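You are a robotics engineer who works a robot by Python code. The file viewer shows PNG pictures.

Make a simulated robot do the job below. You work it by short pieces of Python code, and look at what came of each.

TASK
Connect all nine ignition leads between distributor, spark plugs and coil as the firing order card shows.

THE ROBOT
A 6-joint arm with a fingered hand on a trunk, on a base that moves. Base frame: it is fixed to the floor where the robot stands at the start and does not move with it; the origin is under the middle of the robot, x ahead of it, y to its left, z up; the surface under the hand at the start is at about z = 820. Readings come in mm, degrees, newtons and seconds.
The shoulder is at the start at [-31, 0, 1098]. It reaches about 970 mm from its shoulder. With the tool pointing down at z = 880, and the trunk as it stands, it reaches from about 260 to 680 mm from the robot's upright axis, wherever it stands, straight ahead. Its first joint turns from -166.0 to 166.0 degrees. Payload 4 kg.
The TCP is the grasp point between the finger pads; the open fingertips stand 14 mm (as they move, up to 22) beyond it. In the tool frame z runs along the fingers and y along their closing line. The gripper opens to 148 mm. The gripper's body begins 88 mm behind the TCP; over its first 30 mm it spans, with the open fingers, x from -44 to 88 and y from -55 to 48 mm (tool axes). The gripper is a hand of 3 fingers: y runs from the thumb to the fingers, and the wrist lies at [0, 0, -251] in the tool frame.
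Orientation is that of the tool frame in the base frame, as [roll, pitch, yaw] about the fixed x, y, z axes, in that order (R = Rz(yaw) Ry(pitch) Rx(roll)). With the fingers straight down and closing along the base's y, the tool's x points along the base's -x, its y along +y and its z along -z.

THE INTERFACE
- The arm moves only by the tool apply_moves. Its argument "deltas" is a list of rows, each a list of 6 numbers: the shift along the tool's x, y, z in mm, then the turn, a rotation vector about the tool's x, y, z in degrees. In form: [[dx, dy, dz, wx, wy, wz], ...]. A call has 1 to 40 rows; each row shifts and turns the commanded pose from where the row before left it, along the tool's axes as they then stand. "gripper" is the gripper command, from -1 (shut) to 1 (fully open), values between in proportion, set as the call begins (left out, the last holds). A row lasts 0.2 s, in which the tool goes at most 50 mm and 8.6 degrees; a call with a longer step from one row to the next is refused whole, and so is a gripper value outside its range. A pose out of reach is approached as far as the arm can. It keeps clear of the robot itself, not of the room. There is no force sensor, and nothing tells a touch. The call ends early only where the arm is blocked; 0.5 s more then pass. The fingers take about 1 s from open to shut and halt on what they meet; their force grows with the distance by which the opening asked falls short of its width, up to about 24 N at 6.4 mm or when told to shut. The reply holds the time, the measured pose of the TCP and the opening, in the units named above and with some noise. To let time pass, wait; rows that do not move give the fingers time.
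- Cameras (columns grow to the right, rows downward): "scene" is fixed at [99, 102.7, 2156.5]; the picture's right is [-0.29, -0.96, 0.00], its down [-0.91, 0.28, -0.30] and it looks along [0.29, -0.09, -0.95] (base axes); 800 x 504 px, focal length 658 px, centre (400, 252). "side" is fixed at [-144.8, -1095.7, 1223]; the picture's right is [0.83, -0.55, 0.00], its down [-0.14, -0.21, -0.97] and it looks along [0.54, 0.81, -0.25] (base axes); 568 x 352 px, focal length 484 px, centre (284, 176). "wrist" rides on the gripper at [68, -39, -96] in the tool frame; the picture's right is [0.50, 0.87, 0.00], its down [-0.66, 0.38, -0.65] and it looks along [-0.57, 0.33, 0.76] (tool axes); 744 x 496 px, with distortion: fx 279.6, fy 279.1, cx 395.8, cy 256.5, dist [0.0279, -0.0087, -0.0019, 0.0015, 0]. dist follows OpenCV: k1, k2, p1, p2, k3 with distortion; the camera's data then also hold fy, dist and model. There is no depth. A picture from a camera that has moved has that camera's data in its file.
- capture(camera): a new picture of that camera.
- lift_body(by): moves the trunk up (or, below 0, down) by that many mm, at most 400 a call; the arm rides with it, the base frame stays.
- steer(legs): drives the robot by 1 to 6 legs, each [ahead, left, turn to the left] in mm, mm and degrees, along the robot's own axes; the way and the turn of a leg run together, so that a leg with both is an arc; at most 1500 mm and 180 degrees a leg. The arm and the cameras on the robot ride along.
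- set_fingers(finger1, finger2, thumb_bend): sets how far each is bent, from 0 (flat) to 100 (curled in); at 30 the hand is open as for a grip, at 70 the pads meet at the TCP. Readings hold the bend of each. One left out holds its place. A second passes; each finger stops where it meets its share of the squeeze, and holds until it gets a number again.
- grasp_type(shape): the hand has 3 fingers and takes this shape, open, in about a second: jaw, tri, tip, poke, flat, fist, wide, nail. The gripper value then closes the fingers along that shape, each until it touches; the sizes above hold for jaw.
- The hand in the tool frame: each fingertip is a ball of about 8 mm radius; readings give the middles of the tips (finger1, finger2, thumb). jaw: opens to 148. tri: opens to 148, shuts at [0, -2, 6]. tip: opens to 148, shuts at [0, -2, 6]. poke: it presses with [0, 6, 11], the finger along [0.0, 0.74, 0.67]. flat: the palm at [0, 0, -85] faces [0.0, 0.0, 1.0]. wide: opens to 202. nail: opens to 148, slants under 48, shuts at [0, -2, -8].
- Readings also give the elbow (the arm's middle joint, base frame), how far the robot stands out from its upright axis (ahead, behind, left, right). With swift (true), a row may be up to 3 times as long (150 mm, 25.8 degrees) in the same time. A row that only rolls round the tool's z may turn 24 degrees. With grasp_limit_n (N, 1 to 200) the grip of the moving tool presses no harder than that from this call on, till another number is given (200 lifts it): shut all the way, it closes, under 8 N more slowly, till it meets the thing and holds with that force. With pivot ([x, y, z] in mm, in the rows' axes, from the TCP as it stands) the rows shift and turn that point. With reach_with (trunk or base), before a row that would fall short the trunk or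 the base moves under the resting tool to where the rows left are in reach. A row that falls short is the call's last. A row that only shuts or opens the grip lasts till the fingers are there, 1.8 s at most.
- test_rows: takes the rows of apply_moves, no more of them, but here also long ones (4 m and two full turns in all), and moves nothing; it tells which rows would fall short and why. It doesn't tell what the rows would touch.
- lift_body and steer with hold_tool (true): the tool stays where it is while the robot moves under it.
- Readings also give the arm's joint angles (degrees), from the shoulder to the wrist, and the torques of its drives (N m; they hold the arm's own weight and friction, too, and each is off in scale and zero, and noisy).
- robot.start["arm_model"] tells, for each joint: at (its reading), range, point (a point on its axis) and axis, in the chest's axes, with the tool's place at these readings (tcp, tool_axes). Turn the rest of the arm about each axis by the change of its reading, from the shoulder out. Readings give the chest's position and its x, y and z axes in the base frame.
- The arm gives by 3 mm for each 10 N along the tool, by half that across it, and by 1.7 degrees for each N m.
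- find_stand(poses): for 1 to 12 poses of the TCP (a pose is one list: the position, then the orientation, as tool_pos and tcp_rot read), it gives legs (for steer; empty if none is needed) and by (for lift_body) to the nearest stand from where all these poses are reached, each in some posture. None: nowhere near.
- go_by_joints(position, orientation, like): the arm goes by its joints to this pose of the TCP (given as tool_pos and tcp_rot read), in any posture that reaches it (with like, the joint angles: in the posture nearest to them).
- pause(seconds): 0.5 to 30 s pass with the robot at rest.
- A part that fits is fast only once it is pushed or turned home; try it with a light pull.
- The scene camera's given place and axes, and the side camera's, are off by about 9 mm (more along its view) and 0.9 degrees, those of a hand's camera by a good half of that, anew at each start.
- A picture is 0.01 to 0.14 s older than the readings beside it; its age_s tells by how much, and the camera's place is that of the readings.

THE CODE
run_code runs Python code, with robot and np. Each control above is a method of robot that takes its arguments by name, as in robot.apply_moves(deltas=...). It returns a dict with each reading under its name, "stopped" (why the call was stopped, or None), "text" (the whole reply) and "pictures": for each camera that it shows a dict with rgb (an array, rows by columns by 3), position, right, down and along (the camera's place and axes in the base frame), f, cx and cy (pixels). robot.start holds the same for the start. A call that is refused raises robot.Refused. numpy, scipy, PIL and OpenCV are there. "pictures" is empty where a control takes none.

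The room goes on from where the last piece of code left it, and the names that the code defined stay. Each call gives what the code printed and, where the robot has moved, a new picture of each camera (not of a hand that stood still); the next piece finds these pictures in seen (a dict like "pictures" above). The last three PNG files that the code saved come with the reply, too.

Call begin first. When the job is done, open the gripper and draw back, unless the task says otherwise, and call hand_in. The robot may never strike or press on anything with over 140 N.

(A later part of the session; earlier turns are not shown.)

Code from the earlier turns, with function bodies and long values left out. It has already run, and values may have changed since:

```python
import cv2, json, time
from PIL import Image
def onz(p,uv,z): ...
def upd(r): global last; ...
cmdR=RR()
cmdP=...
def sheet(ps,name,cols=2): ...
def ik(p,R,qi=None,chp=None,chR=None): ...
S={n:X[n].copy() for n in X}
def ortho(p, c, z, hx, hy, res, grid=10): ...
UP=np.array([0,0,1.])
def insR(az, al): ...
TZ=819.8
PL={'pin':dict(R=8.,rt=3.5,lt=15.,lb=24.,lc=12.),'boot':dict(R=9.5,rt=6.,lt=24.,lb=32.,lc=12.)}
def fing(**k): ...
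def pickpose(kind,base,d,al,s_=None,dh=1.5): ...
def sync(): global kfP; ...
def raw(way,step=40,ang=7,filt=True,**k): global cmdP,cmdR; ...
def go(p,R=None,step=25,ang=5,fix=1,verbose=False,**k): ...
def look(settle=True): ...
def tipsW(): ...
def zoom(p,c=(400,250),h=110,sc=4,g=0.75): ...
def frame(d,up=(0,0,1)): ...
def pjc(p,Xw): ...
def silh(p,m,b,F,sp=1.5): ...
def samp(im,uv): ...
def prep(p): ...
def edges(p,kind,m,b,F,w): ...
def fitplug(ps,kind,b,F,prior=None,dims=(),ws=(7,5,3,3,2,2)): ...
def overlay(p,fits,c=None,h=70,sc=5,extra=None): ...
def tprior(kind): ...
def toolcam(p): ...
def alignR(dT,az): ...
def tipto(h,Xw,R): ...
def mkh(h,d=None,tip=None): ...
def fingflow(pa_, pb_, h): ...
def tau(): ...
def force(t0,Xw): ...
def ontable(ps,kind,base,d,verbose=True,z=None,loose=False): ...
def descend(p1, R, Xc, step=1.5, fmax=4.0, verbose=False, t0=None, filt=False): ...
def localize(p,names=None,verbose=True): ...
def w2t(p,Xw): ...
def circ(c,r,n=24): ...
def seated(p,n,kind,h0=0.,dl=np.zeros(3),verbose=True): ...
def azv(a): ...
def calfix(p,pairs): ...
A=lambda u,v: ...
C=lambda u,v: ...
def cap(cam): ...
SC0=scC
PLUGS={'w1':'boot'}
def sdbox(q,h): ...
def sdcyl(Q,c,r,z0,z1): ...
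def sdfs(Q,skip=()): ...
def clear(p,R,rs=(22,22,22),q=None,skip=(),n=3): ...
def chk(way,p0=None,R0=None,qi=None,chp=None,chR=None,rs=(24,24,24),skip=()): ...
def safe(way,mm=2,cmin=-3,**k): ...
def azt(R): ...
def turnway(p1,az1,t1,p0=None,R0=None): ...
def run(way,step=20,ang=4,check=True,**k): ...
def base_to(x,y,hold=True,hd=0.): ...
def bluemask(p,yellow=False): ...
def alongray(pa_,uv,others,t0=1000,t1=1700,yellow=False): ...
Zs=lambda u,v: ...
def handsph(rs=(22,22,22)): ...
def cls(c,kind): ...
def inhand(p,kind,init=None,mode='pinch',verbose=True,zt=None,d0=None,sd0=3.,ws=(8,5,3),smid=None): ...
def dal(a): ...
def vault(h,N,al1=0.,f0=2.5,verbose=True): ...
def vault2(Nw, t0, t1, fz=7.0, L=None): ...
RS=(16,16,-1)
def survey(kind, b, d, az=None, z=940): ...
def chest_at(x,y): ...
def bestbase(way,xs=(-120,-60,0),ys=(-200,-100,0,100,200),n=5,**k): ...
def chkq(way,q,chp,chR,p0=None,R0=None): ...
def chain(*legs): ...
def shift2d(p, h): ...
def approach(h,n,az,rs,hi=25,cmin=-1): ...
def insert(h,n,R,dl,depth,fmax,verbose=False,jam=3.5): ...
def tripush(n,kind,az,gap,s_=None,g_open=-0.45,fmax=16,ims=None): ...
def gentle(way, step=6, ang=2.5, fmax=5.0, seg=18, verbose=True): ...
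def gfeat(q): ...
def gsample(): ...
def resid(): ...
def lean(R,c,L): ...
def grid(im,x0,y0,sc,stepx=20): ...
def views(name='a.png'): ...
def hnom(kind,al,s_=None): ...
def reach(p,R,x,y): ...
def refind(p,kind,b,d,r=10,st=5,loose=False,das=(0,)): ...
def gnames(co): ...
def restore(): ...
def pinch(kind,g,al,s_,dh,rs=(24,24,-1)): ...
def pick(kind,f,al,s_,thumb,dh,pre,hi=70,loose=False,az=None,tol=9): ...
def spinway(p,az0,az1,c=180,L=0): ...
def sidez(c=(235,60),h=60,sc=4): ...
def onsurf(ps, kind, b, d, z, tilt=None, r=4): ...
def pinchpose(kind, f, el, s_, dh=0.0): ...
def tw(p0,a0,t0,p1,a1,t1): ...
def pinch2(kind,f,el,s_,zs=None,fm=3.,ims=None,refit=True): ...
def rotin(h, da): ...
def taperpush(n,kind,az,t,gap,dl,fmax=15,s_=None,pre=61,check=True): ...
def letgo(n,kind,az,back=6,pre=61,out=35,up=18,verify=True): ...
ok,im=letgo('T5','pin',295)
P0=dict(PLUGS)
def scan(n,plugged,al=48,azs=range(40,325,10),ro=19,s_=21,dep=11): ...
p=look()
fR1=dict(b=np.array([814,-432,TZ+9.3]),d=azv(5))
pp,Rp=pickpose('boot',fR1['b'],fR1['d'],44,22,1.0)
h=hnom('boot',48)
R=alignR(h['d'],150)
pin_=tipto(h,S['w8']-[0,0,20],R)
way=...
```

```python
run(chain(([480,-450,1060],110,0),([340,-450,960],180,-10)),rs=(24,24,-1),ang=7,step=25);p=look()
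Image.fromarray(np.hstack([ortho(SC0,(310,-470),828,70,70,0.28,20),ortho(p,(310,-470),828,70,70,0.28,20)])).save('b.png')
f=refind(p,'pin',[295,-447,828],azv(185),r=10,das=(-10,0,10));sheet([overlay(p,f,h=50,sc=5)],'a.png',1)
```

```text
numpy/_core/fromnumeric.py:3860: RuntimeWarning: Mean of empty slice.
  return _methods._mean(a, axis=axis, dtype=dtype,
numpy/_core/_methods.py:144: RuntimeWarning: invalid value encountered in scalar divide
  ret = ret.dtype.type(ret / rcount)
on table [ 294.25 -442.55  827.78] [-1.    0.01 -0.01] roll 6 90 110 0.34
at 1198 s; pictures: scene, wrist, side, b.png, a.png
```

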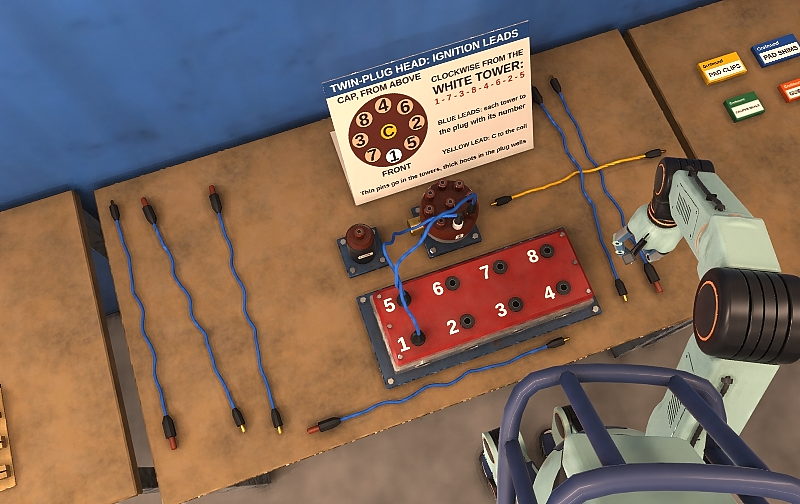

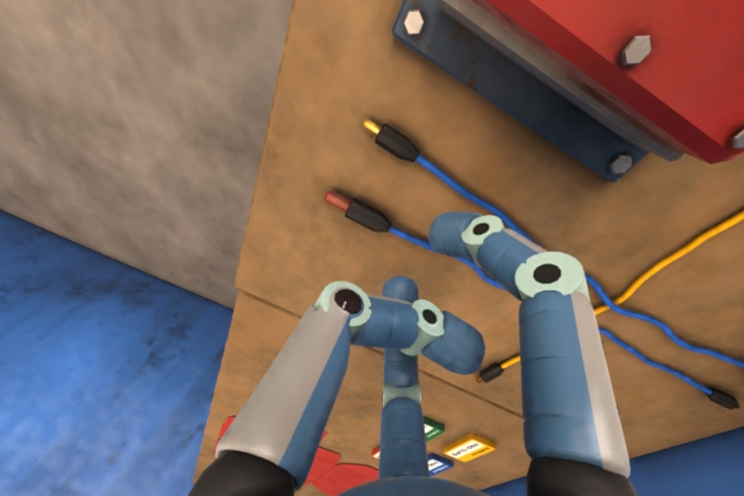

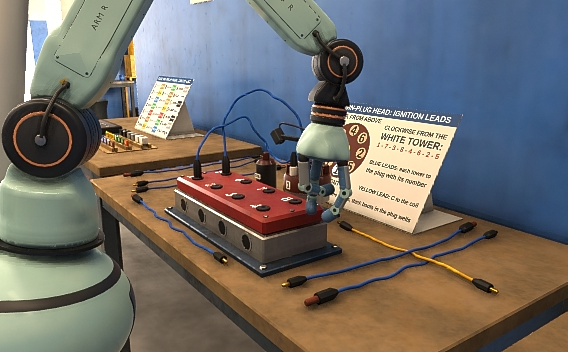

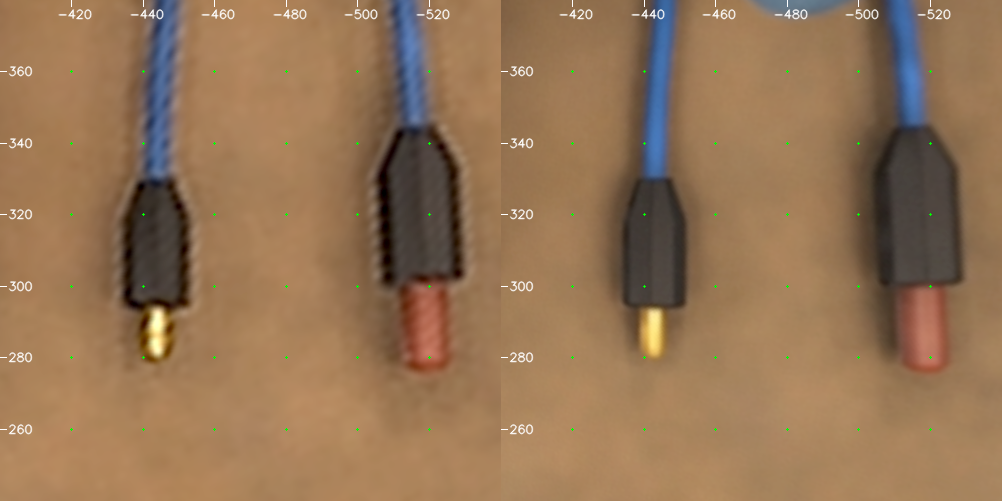

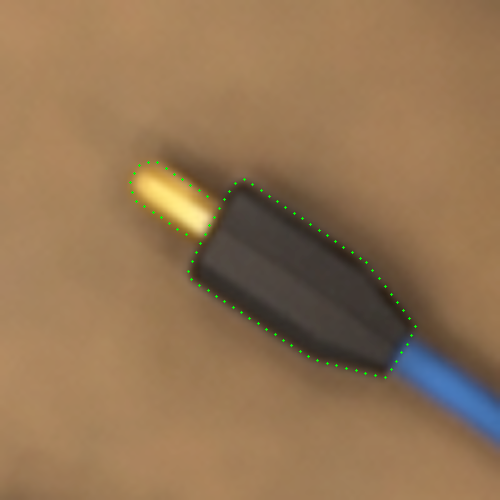

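```python
for el in (40,45,50,55,60):
    pp,Rp=pinchpose('pin',f,el,18);print(el,clear(pp,Rp,(24,24,-1),ik(pp,Rp)[0],skip=('table',)),ik(pp,Rp)[0].round())
scan('T6',[],50,azs=range(50,140,10));scan('T6',[],60,azs=range(50,140,10))
el=50;pp,Rp=pinchpose('pin',f,el,18);h=hnom('pin',52);R=alignR(h['d'],90);pin_=tipto(h,S['T6']-[0,0,14],R)
way=chain((pp+[0,0,50],*azt(Rp)),(pp,Rp),(pp+[0,0,60],180,-35),([280,-450,1180],180,-10),([400,-400,1200],140,0),([600,-280,1100],90,10),(pin_+[0,0,60],90,52),(pin_,R))
print(bestbase(way,xs=(0,-50),ys=(-150,-210,-270,-330),n=6))
```

```text
40 [(-0.0, 'head', 'cam'), (178.5, 'card', 'wrist'), (189.5, 'cap', 'wrist')] [ 18.  50.   0.  88. -11.  83. -12.]
45 [(3.7, 'head', 'cam'), (196.7, 'cap', 'wrist'), (199.7, 'card', 'wrist')] [ 18.  46.   0.  92. -11.  77. -12.]
50 [(6.6, 'head', 'cam'), (205.4, 'cap', 'wrist'), (207.3, 'plug T5', 'wrist')] [ 19.  43.   0.  96. -10.  71. -13.]
55 [(8.7, 'head', 'cam'), (212.9, 'plug T5', 'wrist'), (215.1, 'cap', 'wrist')] [ 20.  40.   0. 101.  -9.  65. -13.]
60 [(9.9, 'head', 'cam'), (220.1, 'plug T5', 'wrist'), (225.8, 'cap', 'wrist')] [ 20.  37.   0. 105.  -8.  58. -14.]
T6 [] 50 60:16/13 70:16/32 80:16/45 90:15/57 100:14/64 110:10/60 120:9/54 130:11/49
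T6 [] 60 70:11/28 80:6/42 90:5/53 100:5/49 110:8/43 120:5/40 130:4/44
[(28, 0, -150, [-17.0, 47.0, 0.0, 67.0, -52.0, 83.0, 127.0]), (22, 0, -210, [-22.0, 51.0, 0.0, 59.0, -50.0, 89.0, 127.0]), (14, 0, -270, [-27.0, 57.0, 0.0, 48.0, -48.0, 96.0, 126.0]), (8, -50, -210, [-21.0, 63.0, 0.0, 35.0, -51.0, 96.0, 116.0]), (3, 0, -330, [-31.0, 67.0, 0.0, 28.0, -49.0, 106.0, 121.0]), (-89, -50, -330, [-8.0, 55.0, 0.0, 14.0, -11.0, 104.0, 96.0])]
at 1198 s; pictures: none, as the robot has not moved
```

```python
base_to(0,-165);fing(finger1=61.5,finger2=61.5)
el=50;pp,Rp=pinchpose('pin',f,el,18)
way=chain((pp+[0,-10,80],*azt(Rp)),(pp+[0,0,25],Rp));print(safe(way+[(pp,Rp)],rs=(24,24,-1),cmin=-4))
run(way,step=10,rs=(24,24,-1))
ims=[];f=pinch2('pin',f,el,18,ims=ims)
gentle([(cmdP+[0,-6,25],None)],step=4,seg=13)
p=look();h=inhand(p,'pin',d0=dal(el),sd0=6)
ims.append(overlay(h['q'],h,c=(400,250),h=65,sc=4));sheet(ims,'a.png',2)
```

```text
base [1.5, -168.8, -0.1] None []
bend [61.0, 61.0, 100.0] tips [[21.0, 11.6, 6.0], [-20.6, 11.7, 5.4], [-1.0, 28.3, -37.3]]
{'q': [28.0, 47.0, 0.0, 87.0, -15.0, 74.0, -21.0], 'margin': 33.3, 'err': 0.0, 'jump': 6.3, 'clear': [(-1.7, 'table', 'finger'), (6.6, 'head', 'cam'), (205.0, 'cap', 'wrist')]}
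fit [ 293.2  -443.07  826.3 ] [-1.   -0.01 -0.03] az -179.6 tilt -1.9 roll 18 106 148 0.29
down False [-0.27  0.63  5.64] left 0.7
bend [62.0, 63.0, 100.0] tips [[20.9, 10.1, 6.2], [-16.2, 11.2, 6.0], [0.1, 27.4, -38.4]]
bend [65.0, 64.0, 99.0] tips [[12.6, 5.2, 9.0], [-14.7, 6.2, 9.2], [0.0, 27.7, -38.7]]
tips z above surface [7.39 6.59]
felt [0.3, 0.5]
in hand: tip [ -4.21 -17.54  34.86] al 48.0 yaw -2.3 s 20.8 off [ 1.  -1.6 -1.7] n 124 156 rms 0.28 tipd [15.1, 13.0, 23.2] | W [ 276.42 -453.32  848.03] [-1.   -0.05 -0.03]
at 1221 s; pictures: scene, wrist, side, a.png
```

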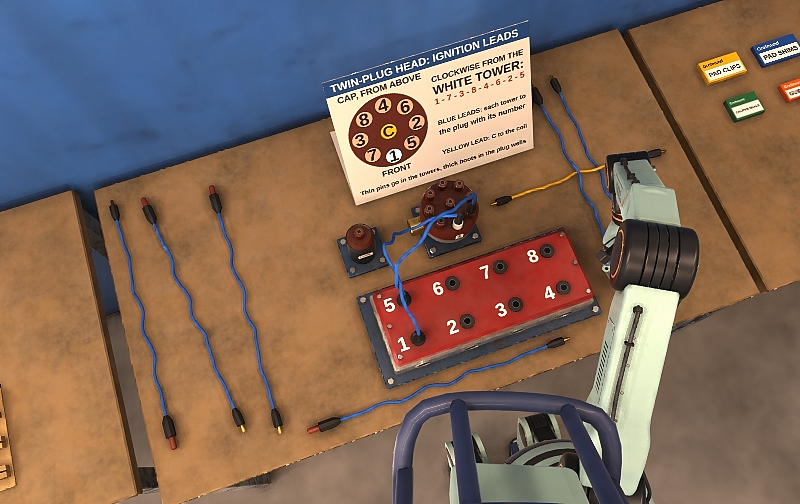

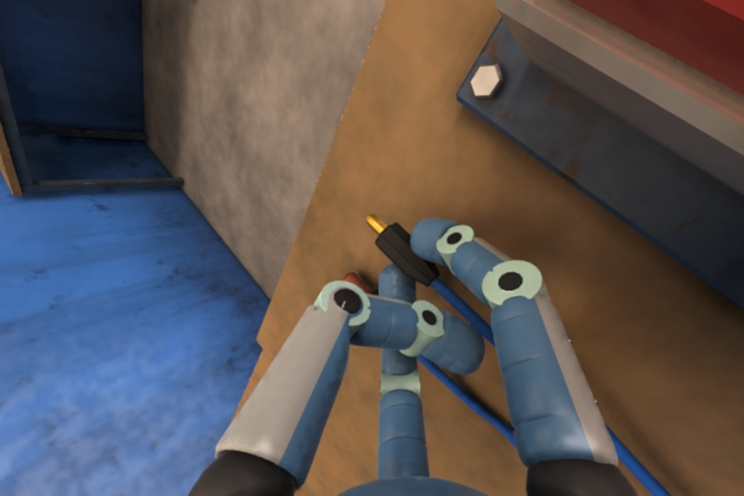

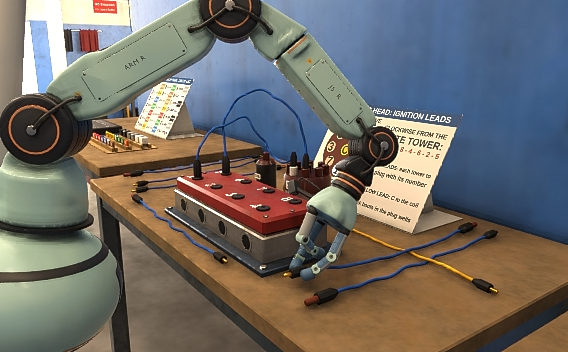

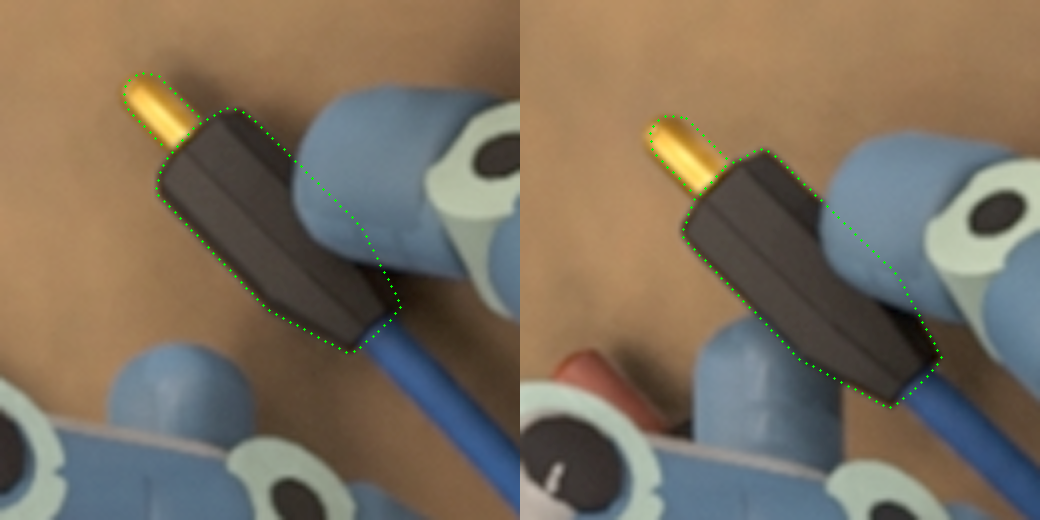

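```python
h6=h
way=chain(([305,-455,980],180,-30),([290,-455,1170],180,-15));print(safe(way,rs=RS));assert gentle(way,step=12,ang=4,seg=60,fmax=4)
```

```text
{'q': [41.0, 8.0, 0.0, 88.0, -4.0, 89.0, -41.0], 'margin': 26.0, 'err': 0.0, 'jump': 3.8, 'clear': [(43.2, 'head', 'finger'), (49.2, 'table', 'finger'), (225.3, 'plug T5', 'wrist')]}
felt [0.8, 0.9, 0.8, 0.7, 0.7, 0.7]
at 1229 s; pictures: scene, wrist, side
```

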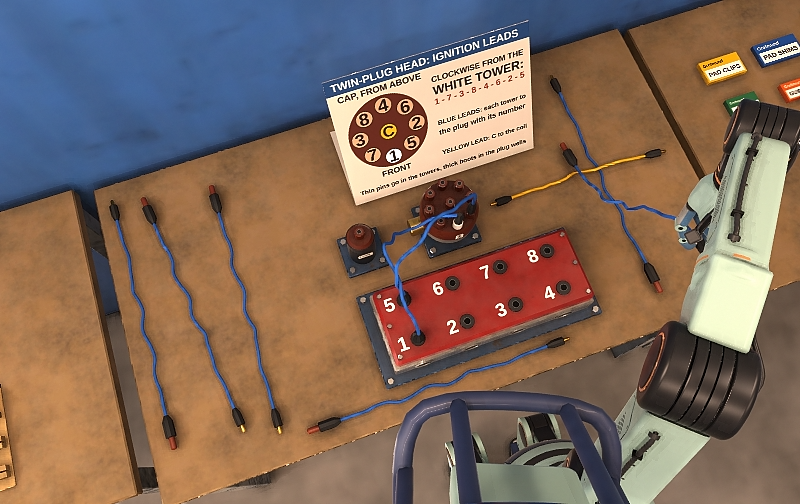

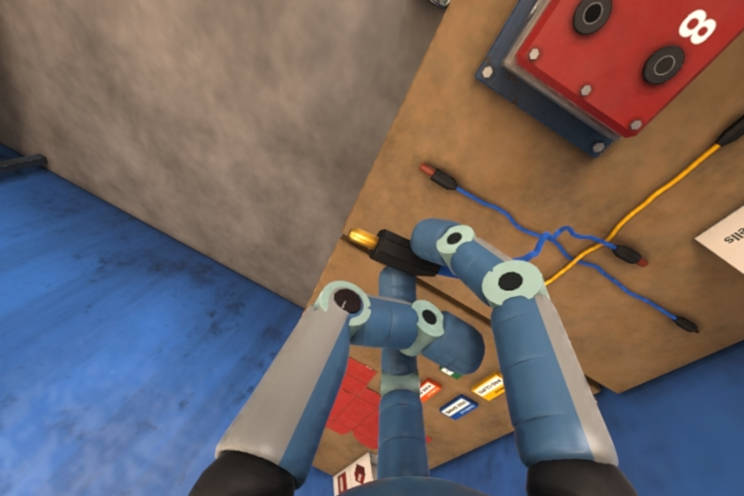

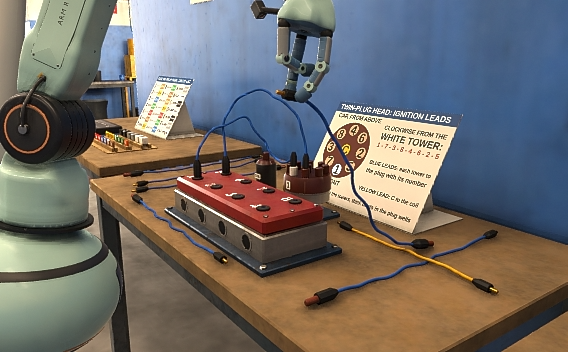

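```python
print(onz(SC0,(762,292),TZ),onz(SC0,(622,30),TZ))
Rl=insR(210,-8);cpt=np.array([0,5.3,9.3]);tgt=np.array([335,-620,TZ+8.5])
way=chain(([300,-560,1020],200,-15),(tgt-Rl@cpt+[-10,-8,40],Rl),(tgt-Rl@cpt+[0,0,14],Rl));print(safe(way,rs=RS))
assert gentle(way,step=14,ang=5,seg=70,fmax=4)
p=look();print(p['tips']);sheet([zoom(p,(400,250),70,4)],'a.png',1)
```

```text
[ 214.98 -727.97  819.8 ] [ 905.3  -704.06  819.8 ]
{'q': [48.0, 43.0, 0.0, 85.0, -2.0, 48.0, -77.0], 'margin': 28.7, 'err': 0.0, 'jump': 2.8, 'clear': [(17.4, 'table', 'finger'), (186.2, 'head', 'finger'), (356.9, 'plug T5', 'finger')]}
felt [0.5, 0.5, 0.5, 0.5, 0.5, 0.3, 0.6]
[[ 11.6   6.7   7.8]
 [-16.3   6.7   9.7]
 [  0.3  29.3 -39. ]]
at 1239 s; pictures: scene, wrist, side, a.png
```

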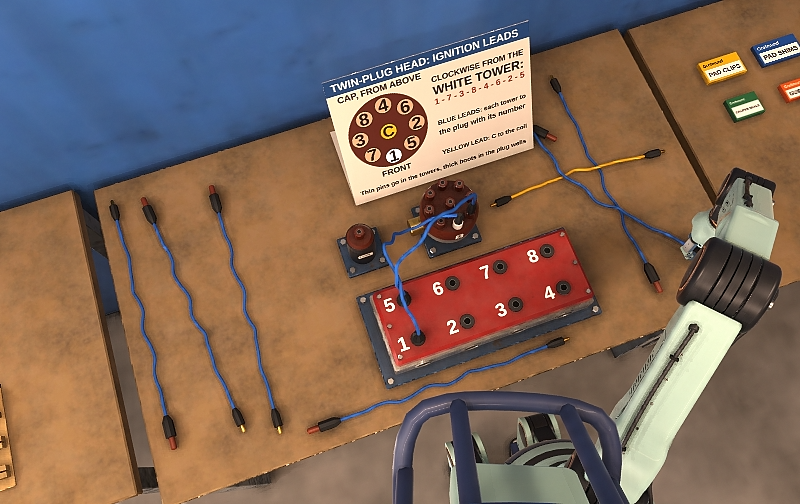

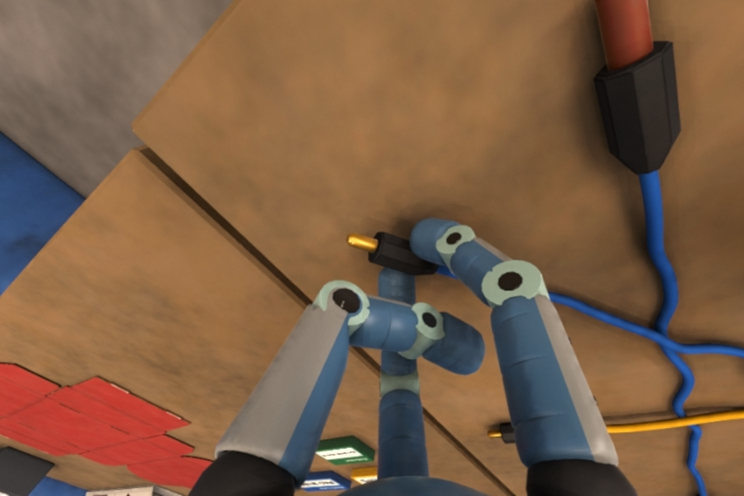

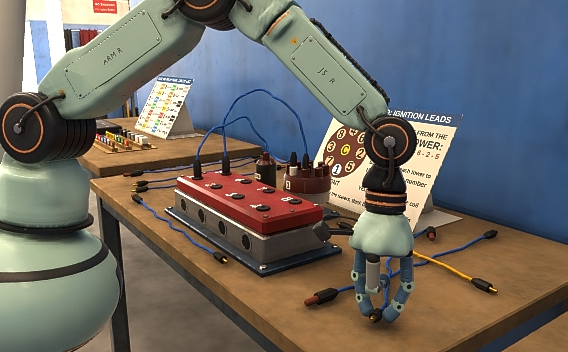

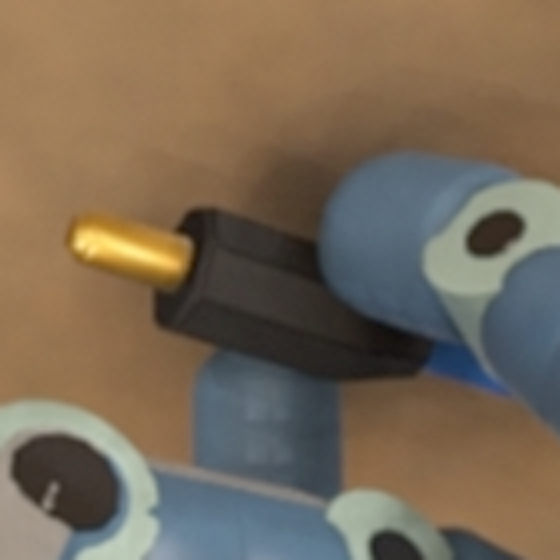

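```python
tgt=np.array([280,-662,TZ+8.5]);pl=tgt-Rl@cpt
way=[(pl+[0,0,12],Rl)];print(safe(way,rs=RS));assert gentle(way,step=6,seg=40,fmax=4)
print(descend(pl,Rl,tgt,step=2,fmax=2.5));fing(finger1=59,finger2=59)
assert gentle([(cmdP+[0,0,60],None)],step=8,seg=30,fmax=4)
run(chain(([430,-560,1000],120,0),([560,-490,980],30,-15)),rs=(28,28,-1),ang=7)
p=look();a=cap('scene')
def cmpcard(a):
    g0=cv2.cvtColor(SC0['rgb'],cv2.COLOR_RGB2GRAY).astype(np.float32);g1=cv2.cvtColor(a['rgb'],cv2.COLOR_RGB2GRAY).astype(np.float32)
    return [np.round(cv2.phaseCorrelate(g0[v0:v1,u0:u1],g1[v0:v1,u0:u1])[0],2).tolist() for u0,u1,v0,v1 in ((330,420,80,170),(430,525,30,130))]
print('card shift px',cmpcard(a))
Image.fromarray(ortho(p,(630,-440),829,90,90,0.3,20)).save('b.png')
```

```text
{'q': [55.0, 45.0, 0.0, 85.0, -1.0, 47.0, -84.0], 'margin': 62.2, 'err': 0.0, 'jump': 2.4, 'clear': [(15.4, 'table', 'finger'), (198.6, 'head', 'finger'), (395.8, 'card', 'finger')]}
felt [0.8, 0.8]
(False, array([ 1.48, -0.8 ,  3.06]))
bend [58.0, 59.0, 100.0] tips [[25.4, 13.1, 10.5], [-22.4, 10.4, 10.0], [0.6, 27.4, -37.9]]
felt [0.6, 0.6]
card shift px [[0.01, 0.01], [0.01, 0.05]]
at 1259 s; pictures: scene, wrist, side, b.png
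```

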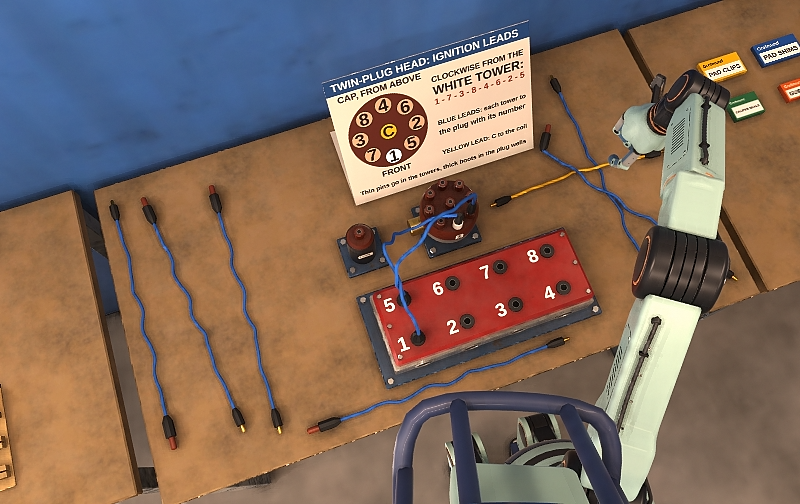

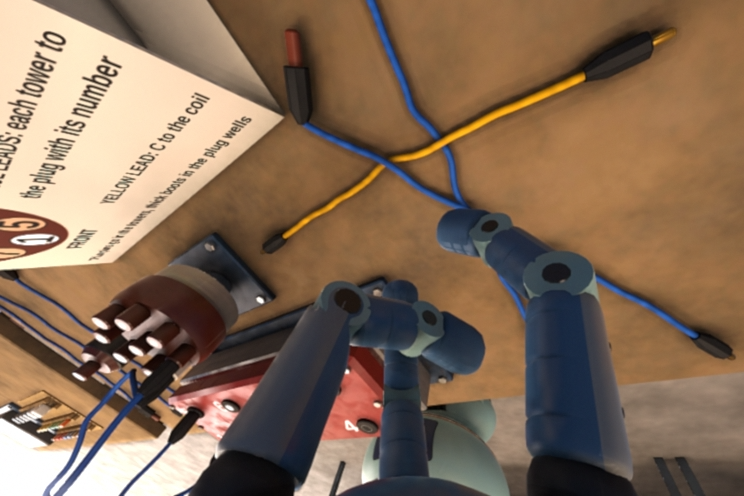

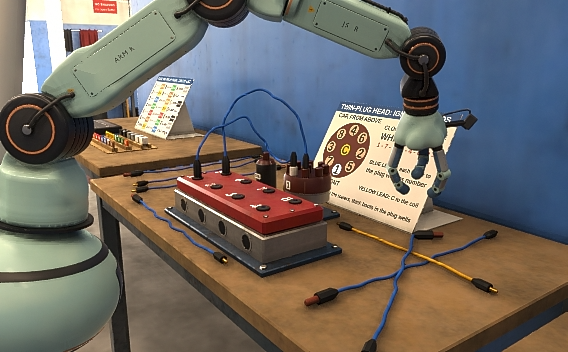

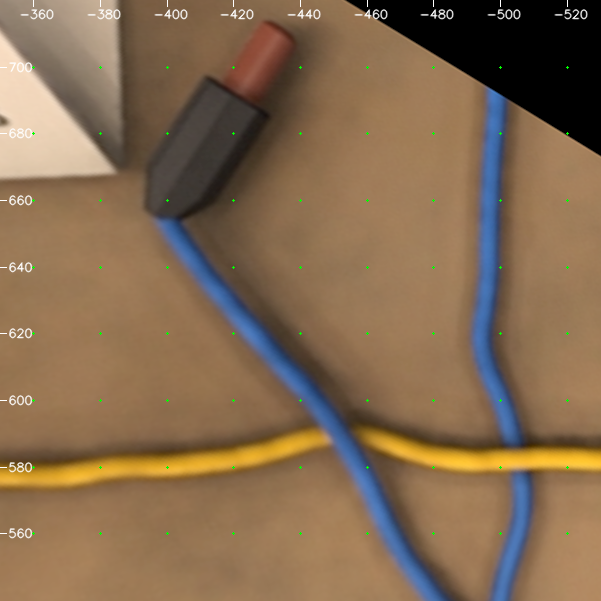

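```python
fing(finger1=62,finger2=62)
Rv=insR(39,0);c=np.array([636,-414,TZ+8.6]);pp=c-Rv@np.array([0,4.5,8.3])
way=chain((pp+[-10,-10,70],39,0),(pp+[0,0,18],Rv));print(safe(way+[(pp+[0,0,1],Rv)],rs=(22,22,-1)))
run(way,step=12,rs=(22,22,-1));go(pp+[0,0,14],Rv,step=2,fix=1);p=look()
im=ortho(p,(640,-412),828,35,35,0.14,10);Image.fromarray(im).save('b.png');print(tipsW())
```

```text
bend [62.0, 62.0, 99.0] tips [[20.3, 12.8, 5.5], [-20.1, 12.2, 5.4], [-0.4, 28.5, -39.0]]
{'q': [20.0, 66.0, 0.0, 34.0, 3.0, 72.0, 120.0], 'margin': 32.0, 'err': 0.0, 'jump': 7.3, 'clear': [(3.9, 'table', 'finger'), (22.8, 'card', 'finger'), (119.7, 'head', 'finger')]}
[[ 642.23 -434.47  845.52]
 [ 617.34 -402.65  845.62]
 [ 617.16 -428.74  889.78]]
at 1266 s; pictures: scene, wrist, side, b.png
```

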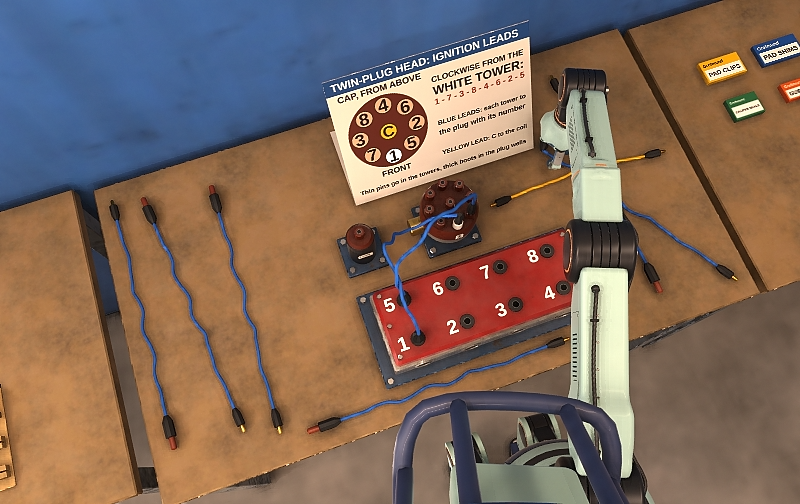

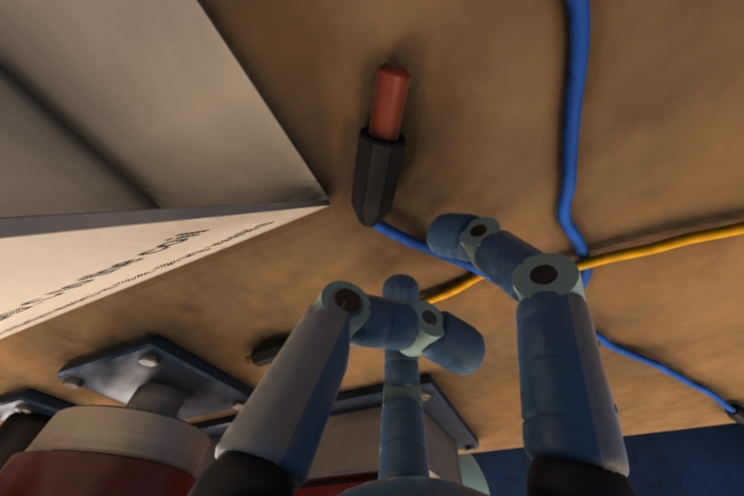

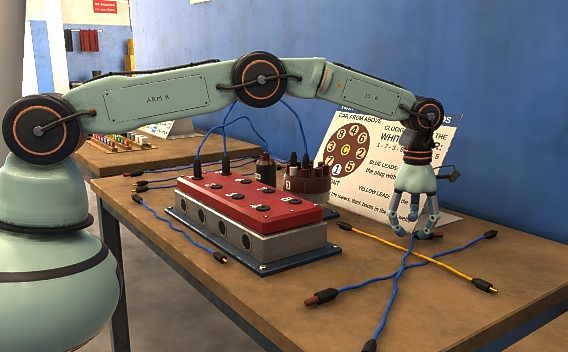

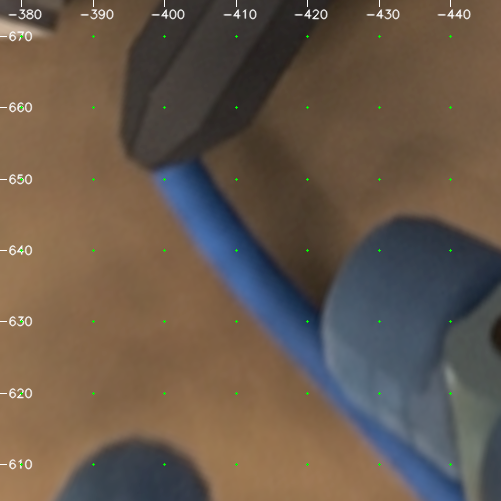

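```python
c=np.array([636.5,-413,TZ+8.2]);pp=c-Rv@np.array([0,4.5,8.3])
go(pp+[0,0,8],Rv,step=2,fix=0);go(pp+[0,0,6],Rv,step=2,fix=0)
print(descend(pp,Rv,c,step=1.2,fmax=2.5),cmdP[2]-pp[2]);fing(finger1=65,finger2=65);fing(finger1=72,finger2=72);print(tipsW()[:2])
ok=gentle([(cmdP+[-8,-6,25],None),(cmdP+[-40,-5,100],None)],step=6,seg=30,fmax=4);upd(robot.pause(seconds=1))
p=look();print(p['tips'])
```

```text
(True, array([-0.38,  0.23,  0.57])) 0.0
bend [65.0, 65.0, 100.0] tips [[14.3, 9.1, 6.5], [-15.6, 9.1, 5.5], [0.4, 27.9, -37.9]]
bend [69.0, 69.0, 100.0] tips [[9.7, 2.5, 6.1], [-10.4, 3.3, 6.1], [0.2, 28.2, -39.9]]
[[ 644.16 -419.28  830.2 ]
 [ 630.89 -404.16  830.2 ]]
felt [0.5, 0.6, 0.4, 0.6]
[[  9.7   2.5   6.1]
 [ -8.3   3.7   6. ]
 [ -0.5  28.3 -40.7]]
at 1281 s; pictures: scene, wrist, side
```

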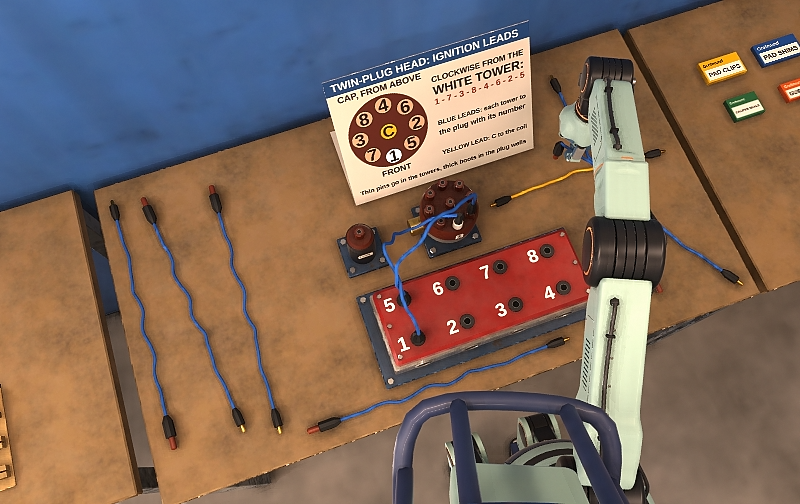

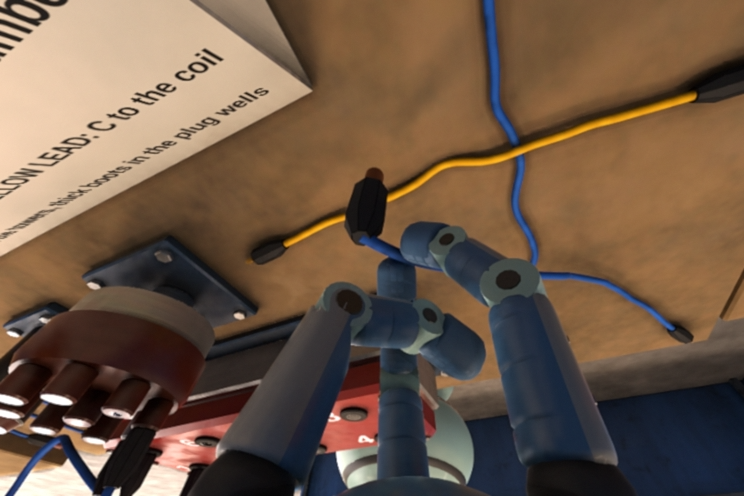

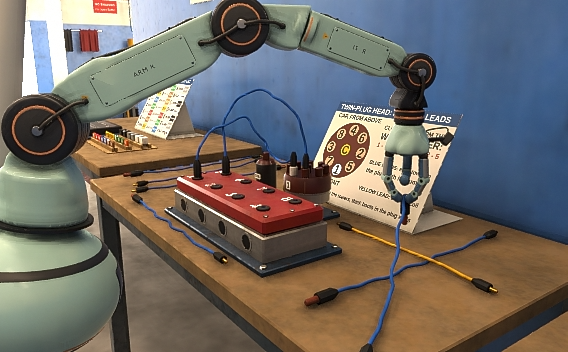

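```python
way=chain(([545,-420,1030],42,0),([450,-345,1040],62,0),([330,-318,1035],82,0));print(safe(way,rs=(12,12,-1)))
assert gentle(way,step=8,ang=3,seg=80,fmax=4);upd(robot.pause(seconds=2))
def hanging(p,kind,c0,verbose=True):
    # c0: rough place of the cable's end
    m=PL[kind];out=[];L=m['lb']+m['lc'];mid=p['tp']+p['tR']@((p['tips'][0]+p['tips'][1])/2)
    pr=lambda b,F:[*(F[:2,2]/0.05),*((b-F[:,2]*L-c0)/8)]
    for dx in (-4,0,4):
        for dy in (-4,0,4):
            for dz in (-4,4):
                try: out.append(fitplug(p,kind,np.array(c0)+[dx,dy,dz-L],frame([0,0,-1]),pr,ws=(7,5,3,2,2)))
                except Exception as e: pass
    f=max(out,key=lambda f:f['n']-30*f['rms']);f['end']=f['b']-f['d']*L
    if verbose: print('hang: tip',f['tip'],'d',f['d'],'end',f['end'],'end-pinch',f['end']-mid,f['n'],f['N'],'%.2f'%f['rms'])
    return f
p=look();mid=tipsW()[:2].mean(0);fh=hanging(p,'boot',mid+azv(82)*20+[0,0,-3]);dl=localize(p)
sheet([overlay(p,fh,c=(375,195),h=55,sc=5,extra=circ(S['w4']-dl,7))],'b.png',1)
```

```text
{'q': [25.0, -0.0, 0.0, 119.0, 5.0, 53.0, 71.0], 'margin': 27.9, 'err': 0.0, 'jump': 6.3, 'clear': [(100.0, 'head', 'finger'), (103.0, 'card', 'cam'), (122.1, 'table', 'finger')]}
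felt [0.4, 0.5, 0.4, 0.3, 0.4, 0.5, 0.6]
hang: tip [ 333.22 -296.84  964.88] d [-0.01 -0.01 -1.  ] end [ 334.08 -296.17 1032.57] end-pinch [ 2.83 25.43  2.84] 128 143 0.23
rings [('w3', [-0.6, -0.2]), ('w4', [-0.7, -0.1]), ('w8', [-0.6, -0.3])] -> true minus believed [ 0.57  0.2  -0.13]
at 1301 s; pictures: scene, wrist, side, b.png
```

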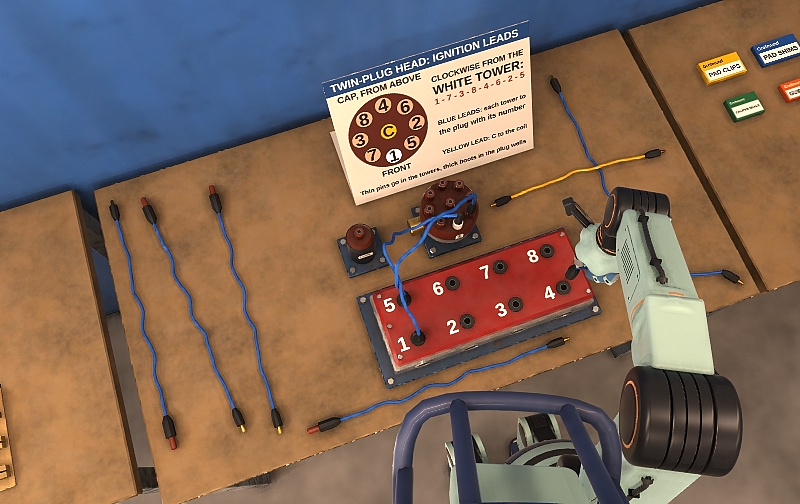

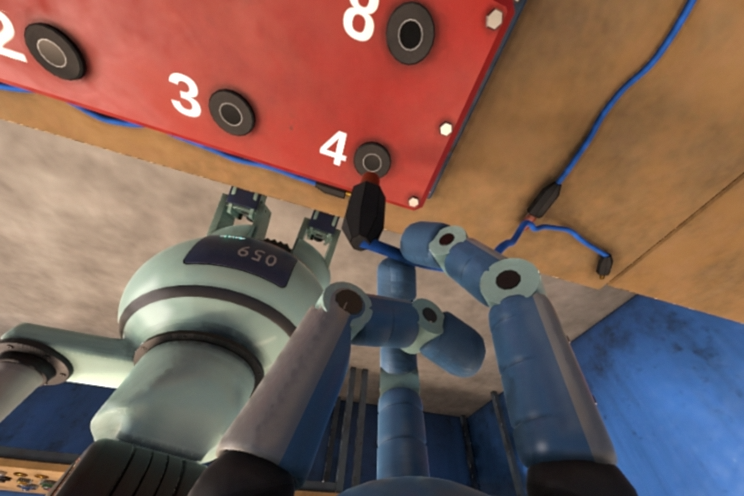

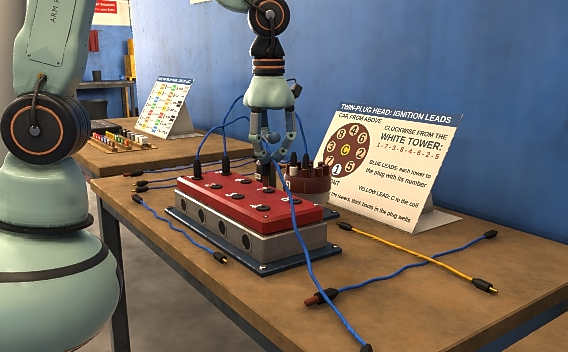

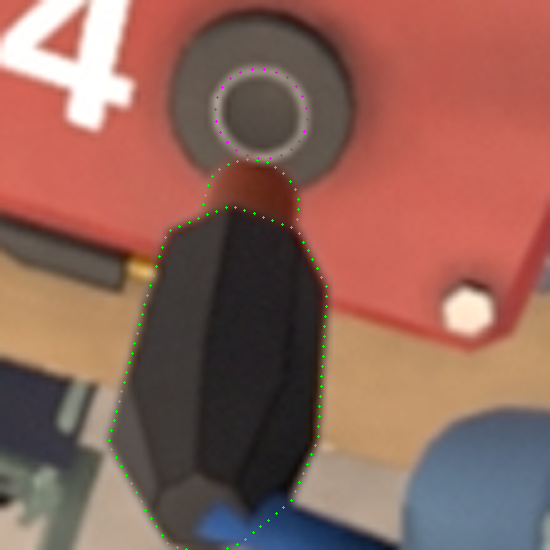

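```python
tg=S['w4']-dl;off=fh['tip']-cmdP;offe=fh['end']-cmdP
go(tg+[0,0,12]-off,None,step=3,fix=0);go(tg+[0,0,5]-off,None,step=1.5,fix=1);upd(robot.pause(seconds=1.5))
p=look();fh=hanging(p,'boot',cmdP+offe);dl=localize(p);tg=S['w4']-dl;ims=[overlay(p,fh,c=(375,195),h=55,sc=5,extra=circ(tg,7))]
off2=fh['tip']-cmdP;print(off,off2);off=(off+off2)/2
go(tg+[0,0,3]-off,None,step=1,fix=0);upd(robot.pause(seconds=1))
print(descend(tg-[0,0,13]-off,cmdR,cmdP,step=1.5,fmax=3,verbose=True))
p=look();f=seated(p,'w4','boot',12,dl);ims.append(overlay(p,f,c=(375,195),h=55,sc=5,extra=circ(tg,7)));sheet(ims,'b.png',2)
```

```text
hang: tip [ 328.21 -296.52  929.66] d [ 0.01  0.   -1.  ] end [ 327.58 -296.61  997.36] end-pinch [ 2.44 25.47  2.57] 119 147 0.25
rings [('w3', [-0.4, 0.2]), ('w8', [-0.1, 0.0])] -> true minus believed [ 0.14 -0.03 -0.3 ]
[  2.22  21.59 -70.9 ] [  3.33  22.41 -71.18]
 left 14.4 [-0.32 -0.04 -0.08]
 left 13.0 [-0.18 -0.17 -0.68]
 left 11.5 [-0.09 -0.03 -0.49]
 left 10.1 [-0.15 -0.18 -0.45]
 left 8.7 [-0.02 -0.17 -0.66]
 left 7.2 [-0.12 -0.2  -0.49]
 left 5.8 [-0.04 -0.27 -0.39]
 left 4.3 [ 0.03 -0.22 -0.44]
 left 2.9 [ 0.03  0.08 -0.27]
 left 1.4 [-0.04 -0.18 -0.17]
 left 0.0 [-0.16 -0.13  0.42]
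(True, array([-0.16, -0.13,  0.42]))
w4 gap 17.8 dir [-0.05  0.   -1.  ] 104 147
at 1320 s; pictures: scene, wrist, side, b.png
```

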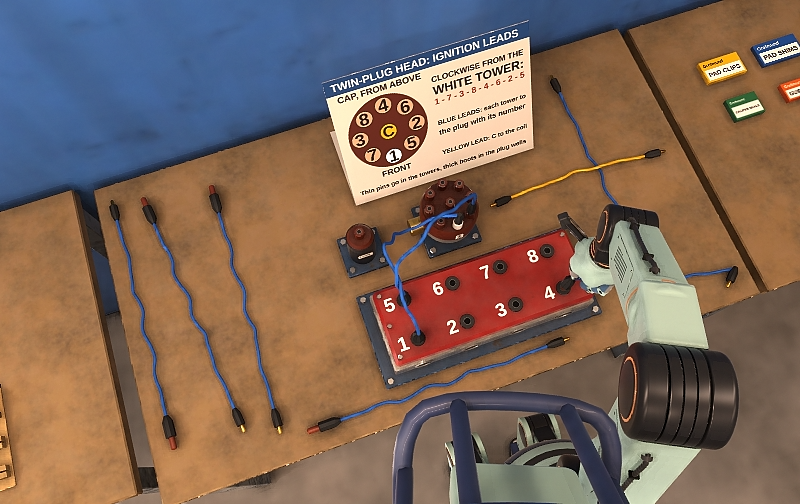

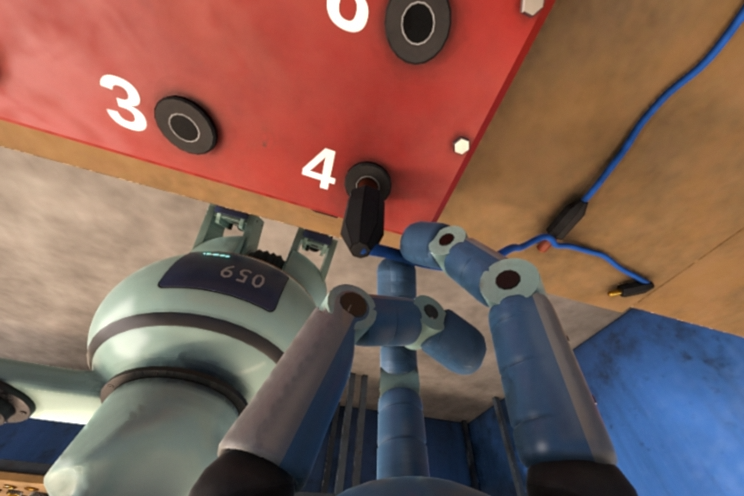

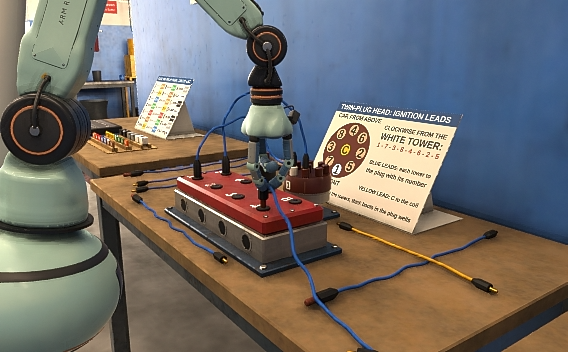

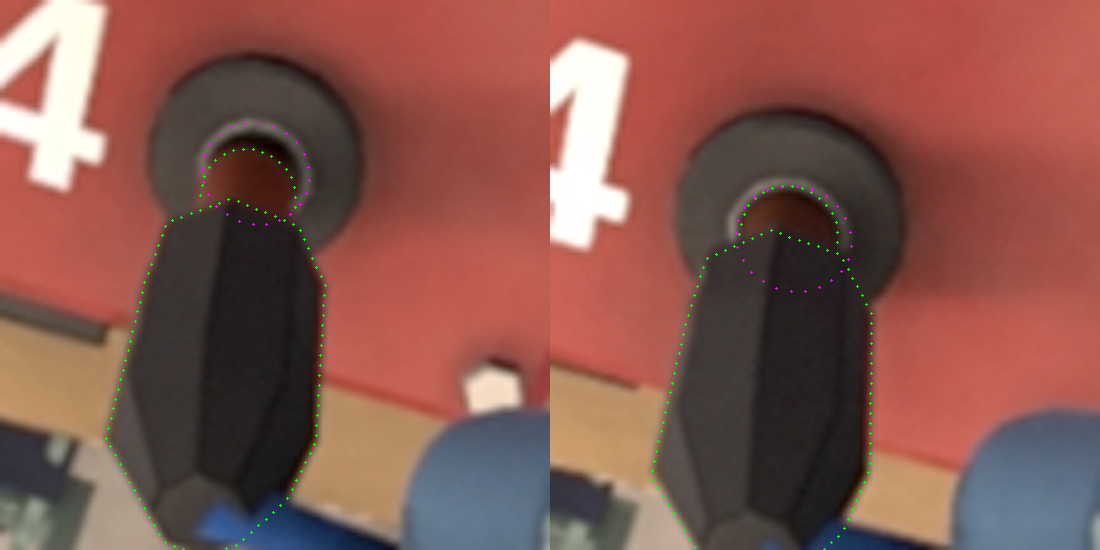

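```python
E=f['b']-f['d']*44;cp=(p['tips'][0]+p['tips'][1])/2;mid=cmdP+cmdR@cp;Ls=np.linalg.norm(E-mid);ph0=np.degrees(np.arcsin((mid-E)[2]/Ls));print(E,mid,Ls,ph0)
E=np.r_[tg[:2],E[2]-1];Ls=25.5;way=[]
for u in np.linspace(0,1,9)[1:]:
    ph=np.radians(ph0+(90-ph0)*u);Ri=insR(82,45*u);way.append((E+Ls*(-np.cos(ph)*azv(82)+np.sin(ph)*UP)-Ri@cp,Ri))
print(safe(way,rs=(12,12,-1)));ims=[]
for i,w in enumerate(way):
    go(*w,step=3,ang=2,fix=0)
    if i in (3,7): q=look();ims.append(zoom(q,(385,225),70,4));print(q['tips'][:2],resid())
sheet(ims,'b.png',2);views()
```

```text
[ 330.14 -296.96  986.74] [ 325.4  -322.29  977.  ] 27.547967558618115 -20.718169393730474
{'q': [-9.0, 8.0, 0.0, 126.0, -51.0, 64.0, 141.0], 'margin': 20.6, 'err': 0.0, 'jump': 10.5, 'clear': [(54.0, 'head', 'finger'), (85.5, 'plug T1', 'cam'), (86.6, 'plug T5', 'cam')]}
[[ 9.7  2.5  6.1]
 [-8.3  3.7  6. ]] 0.2182794531620226
[[ 9.7  2.5  6.1]
 [-8.8  2.9  5.2]] 0.3290507387171811
at 1331 s; pictures: scene, wrist, side, b.png, a.png
```

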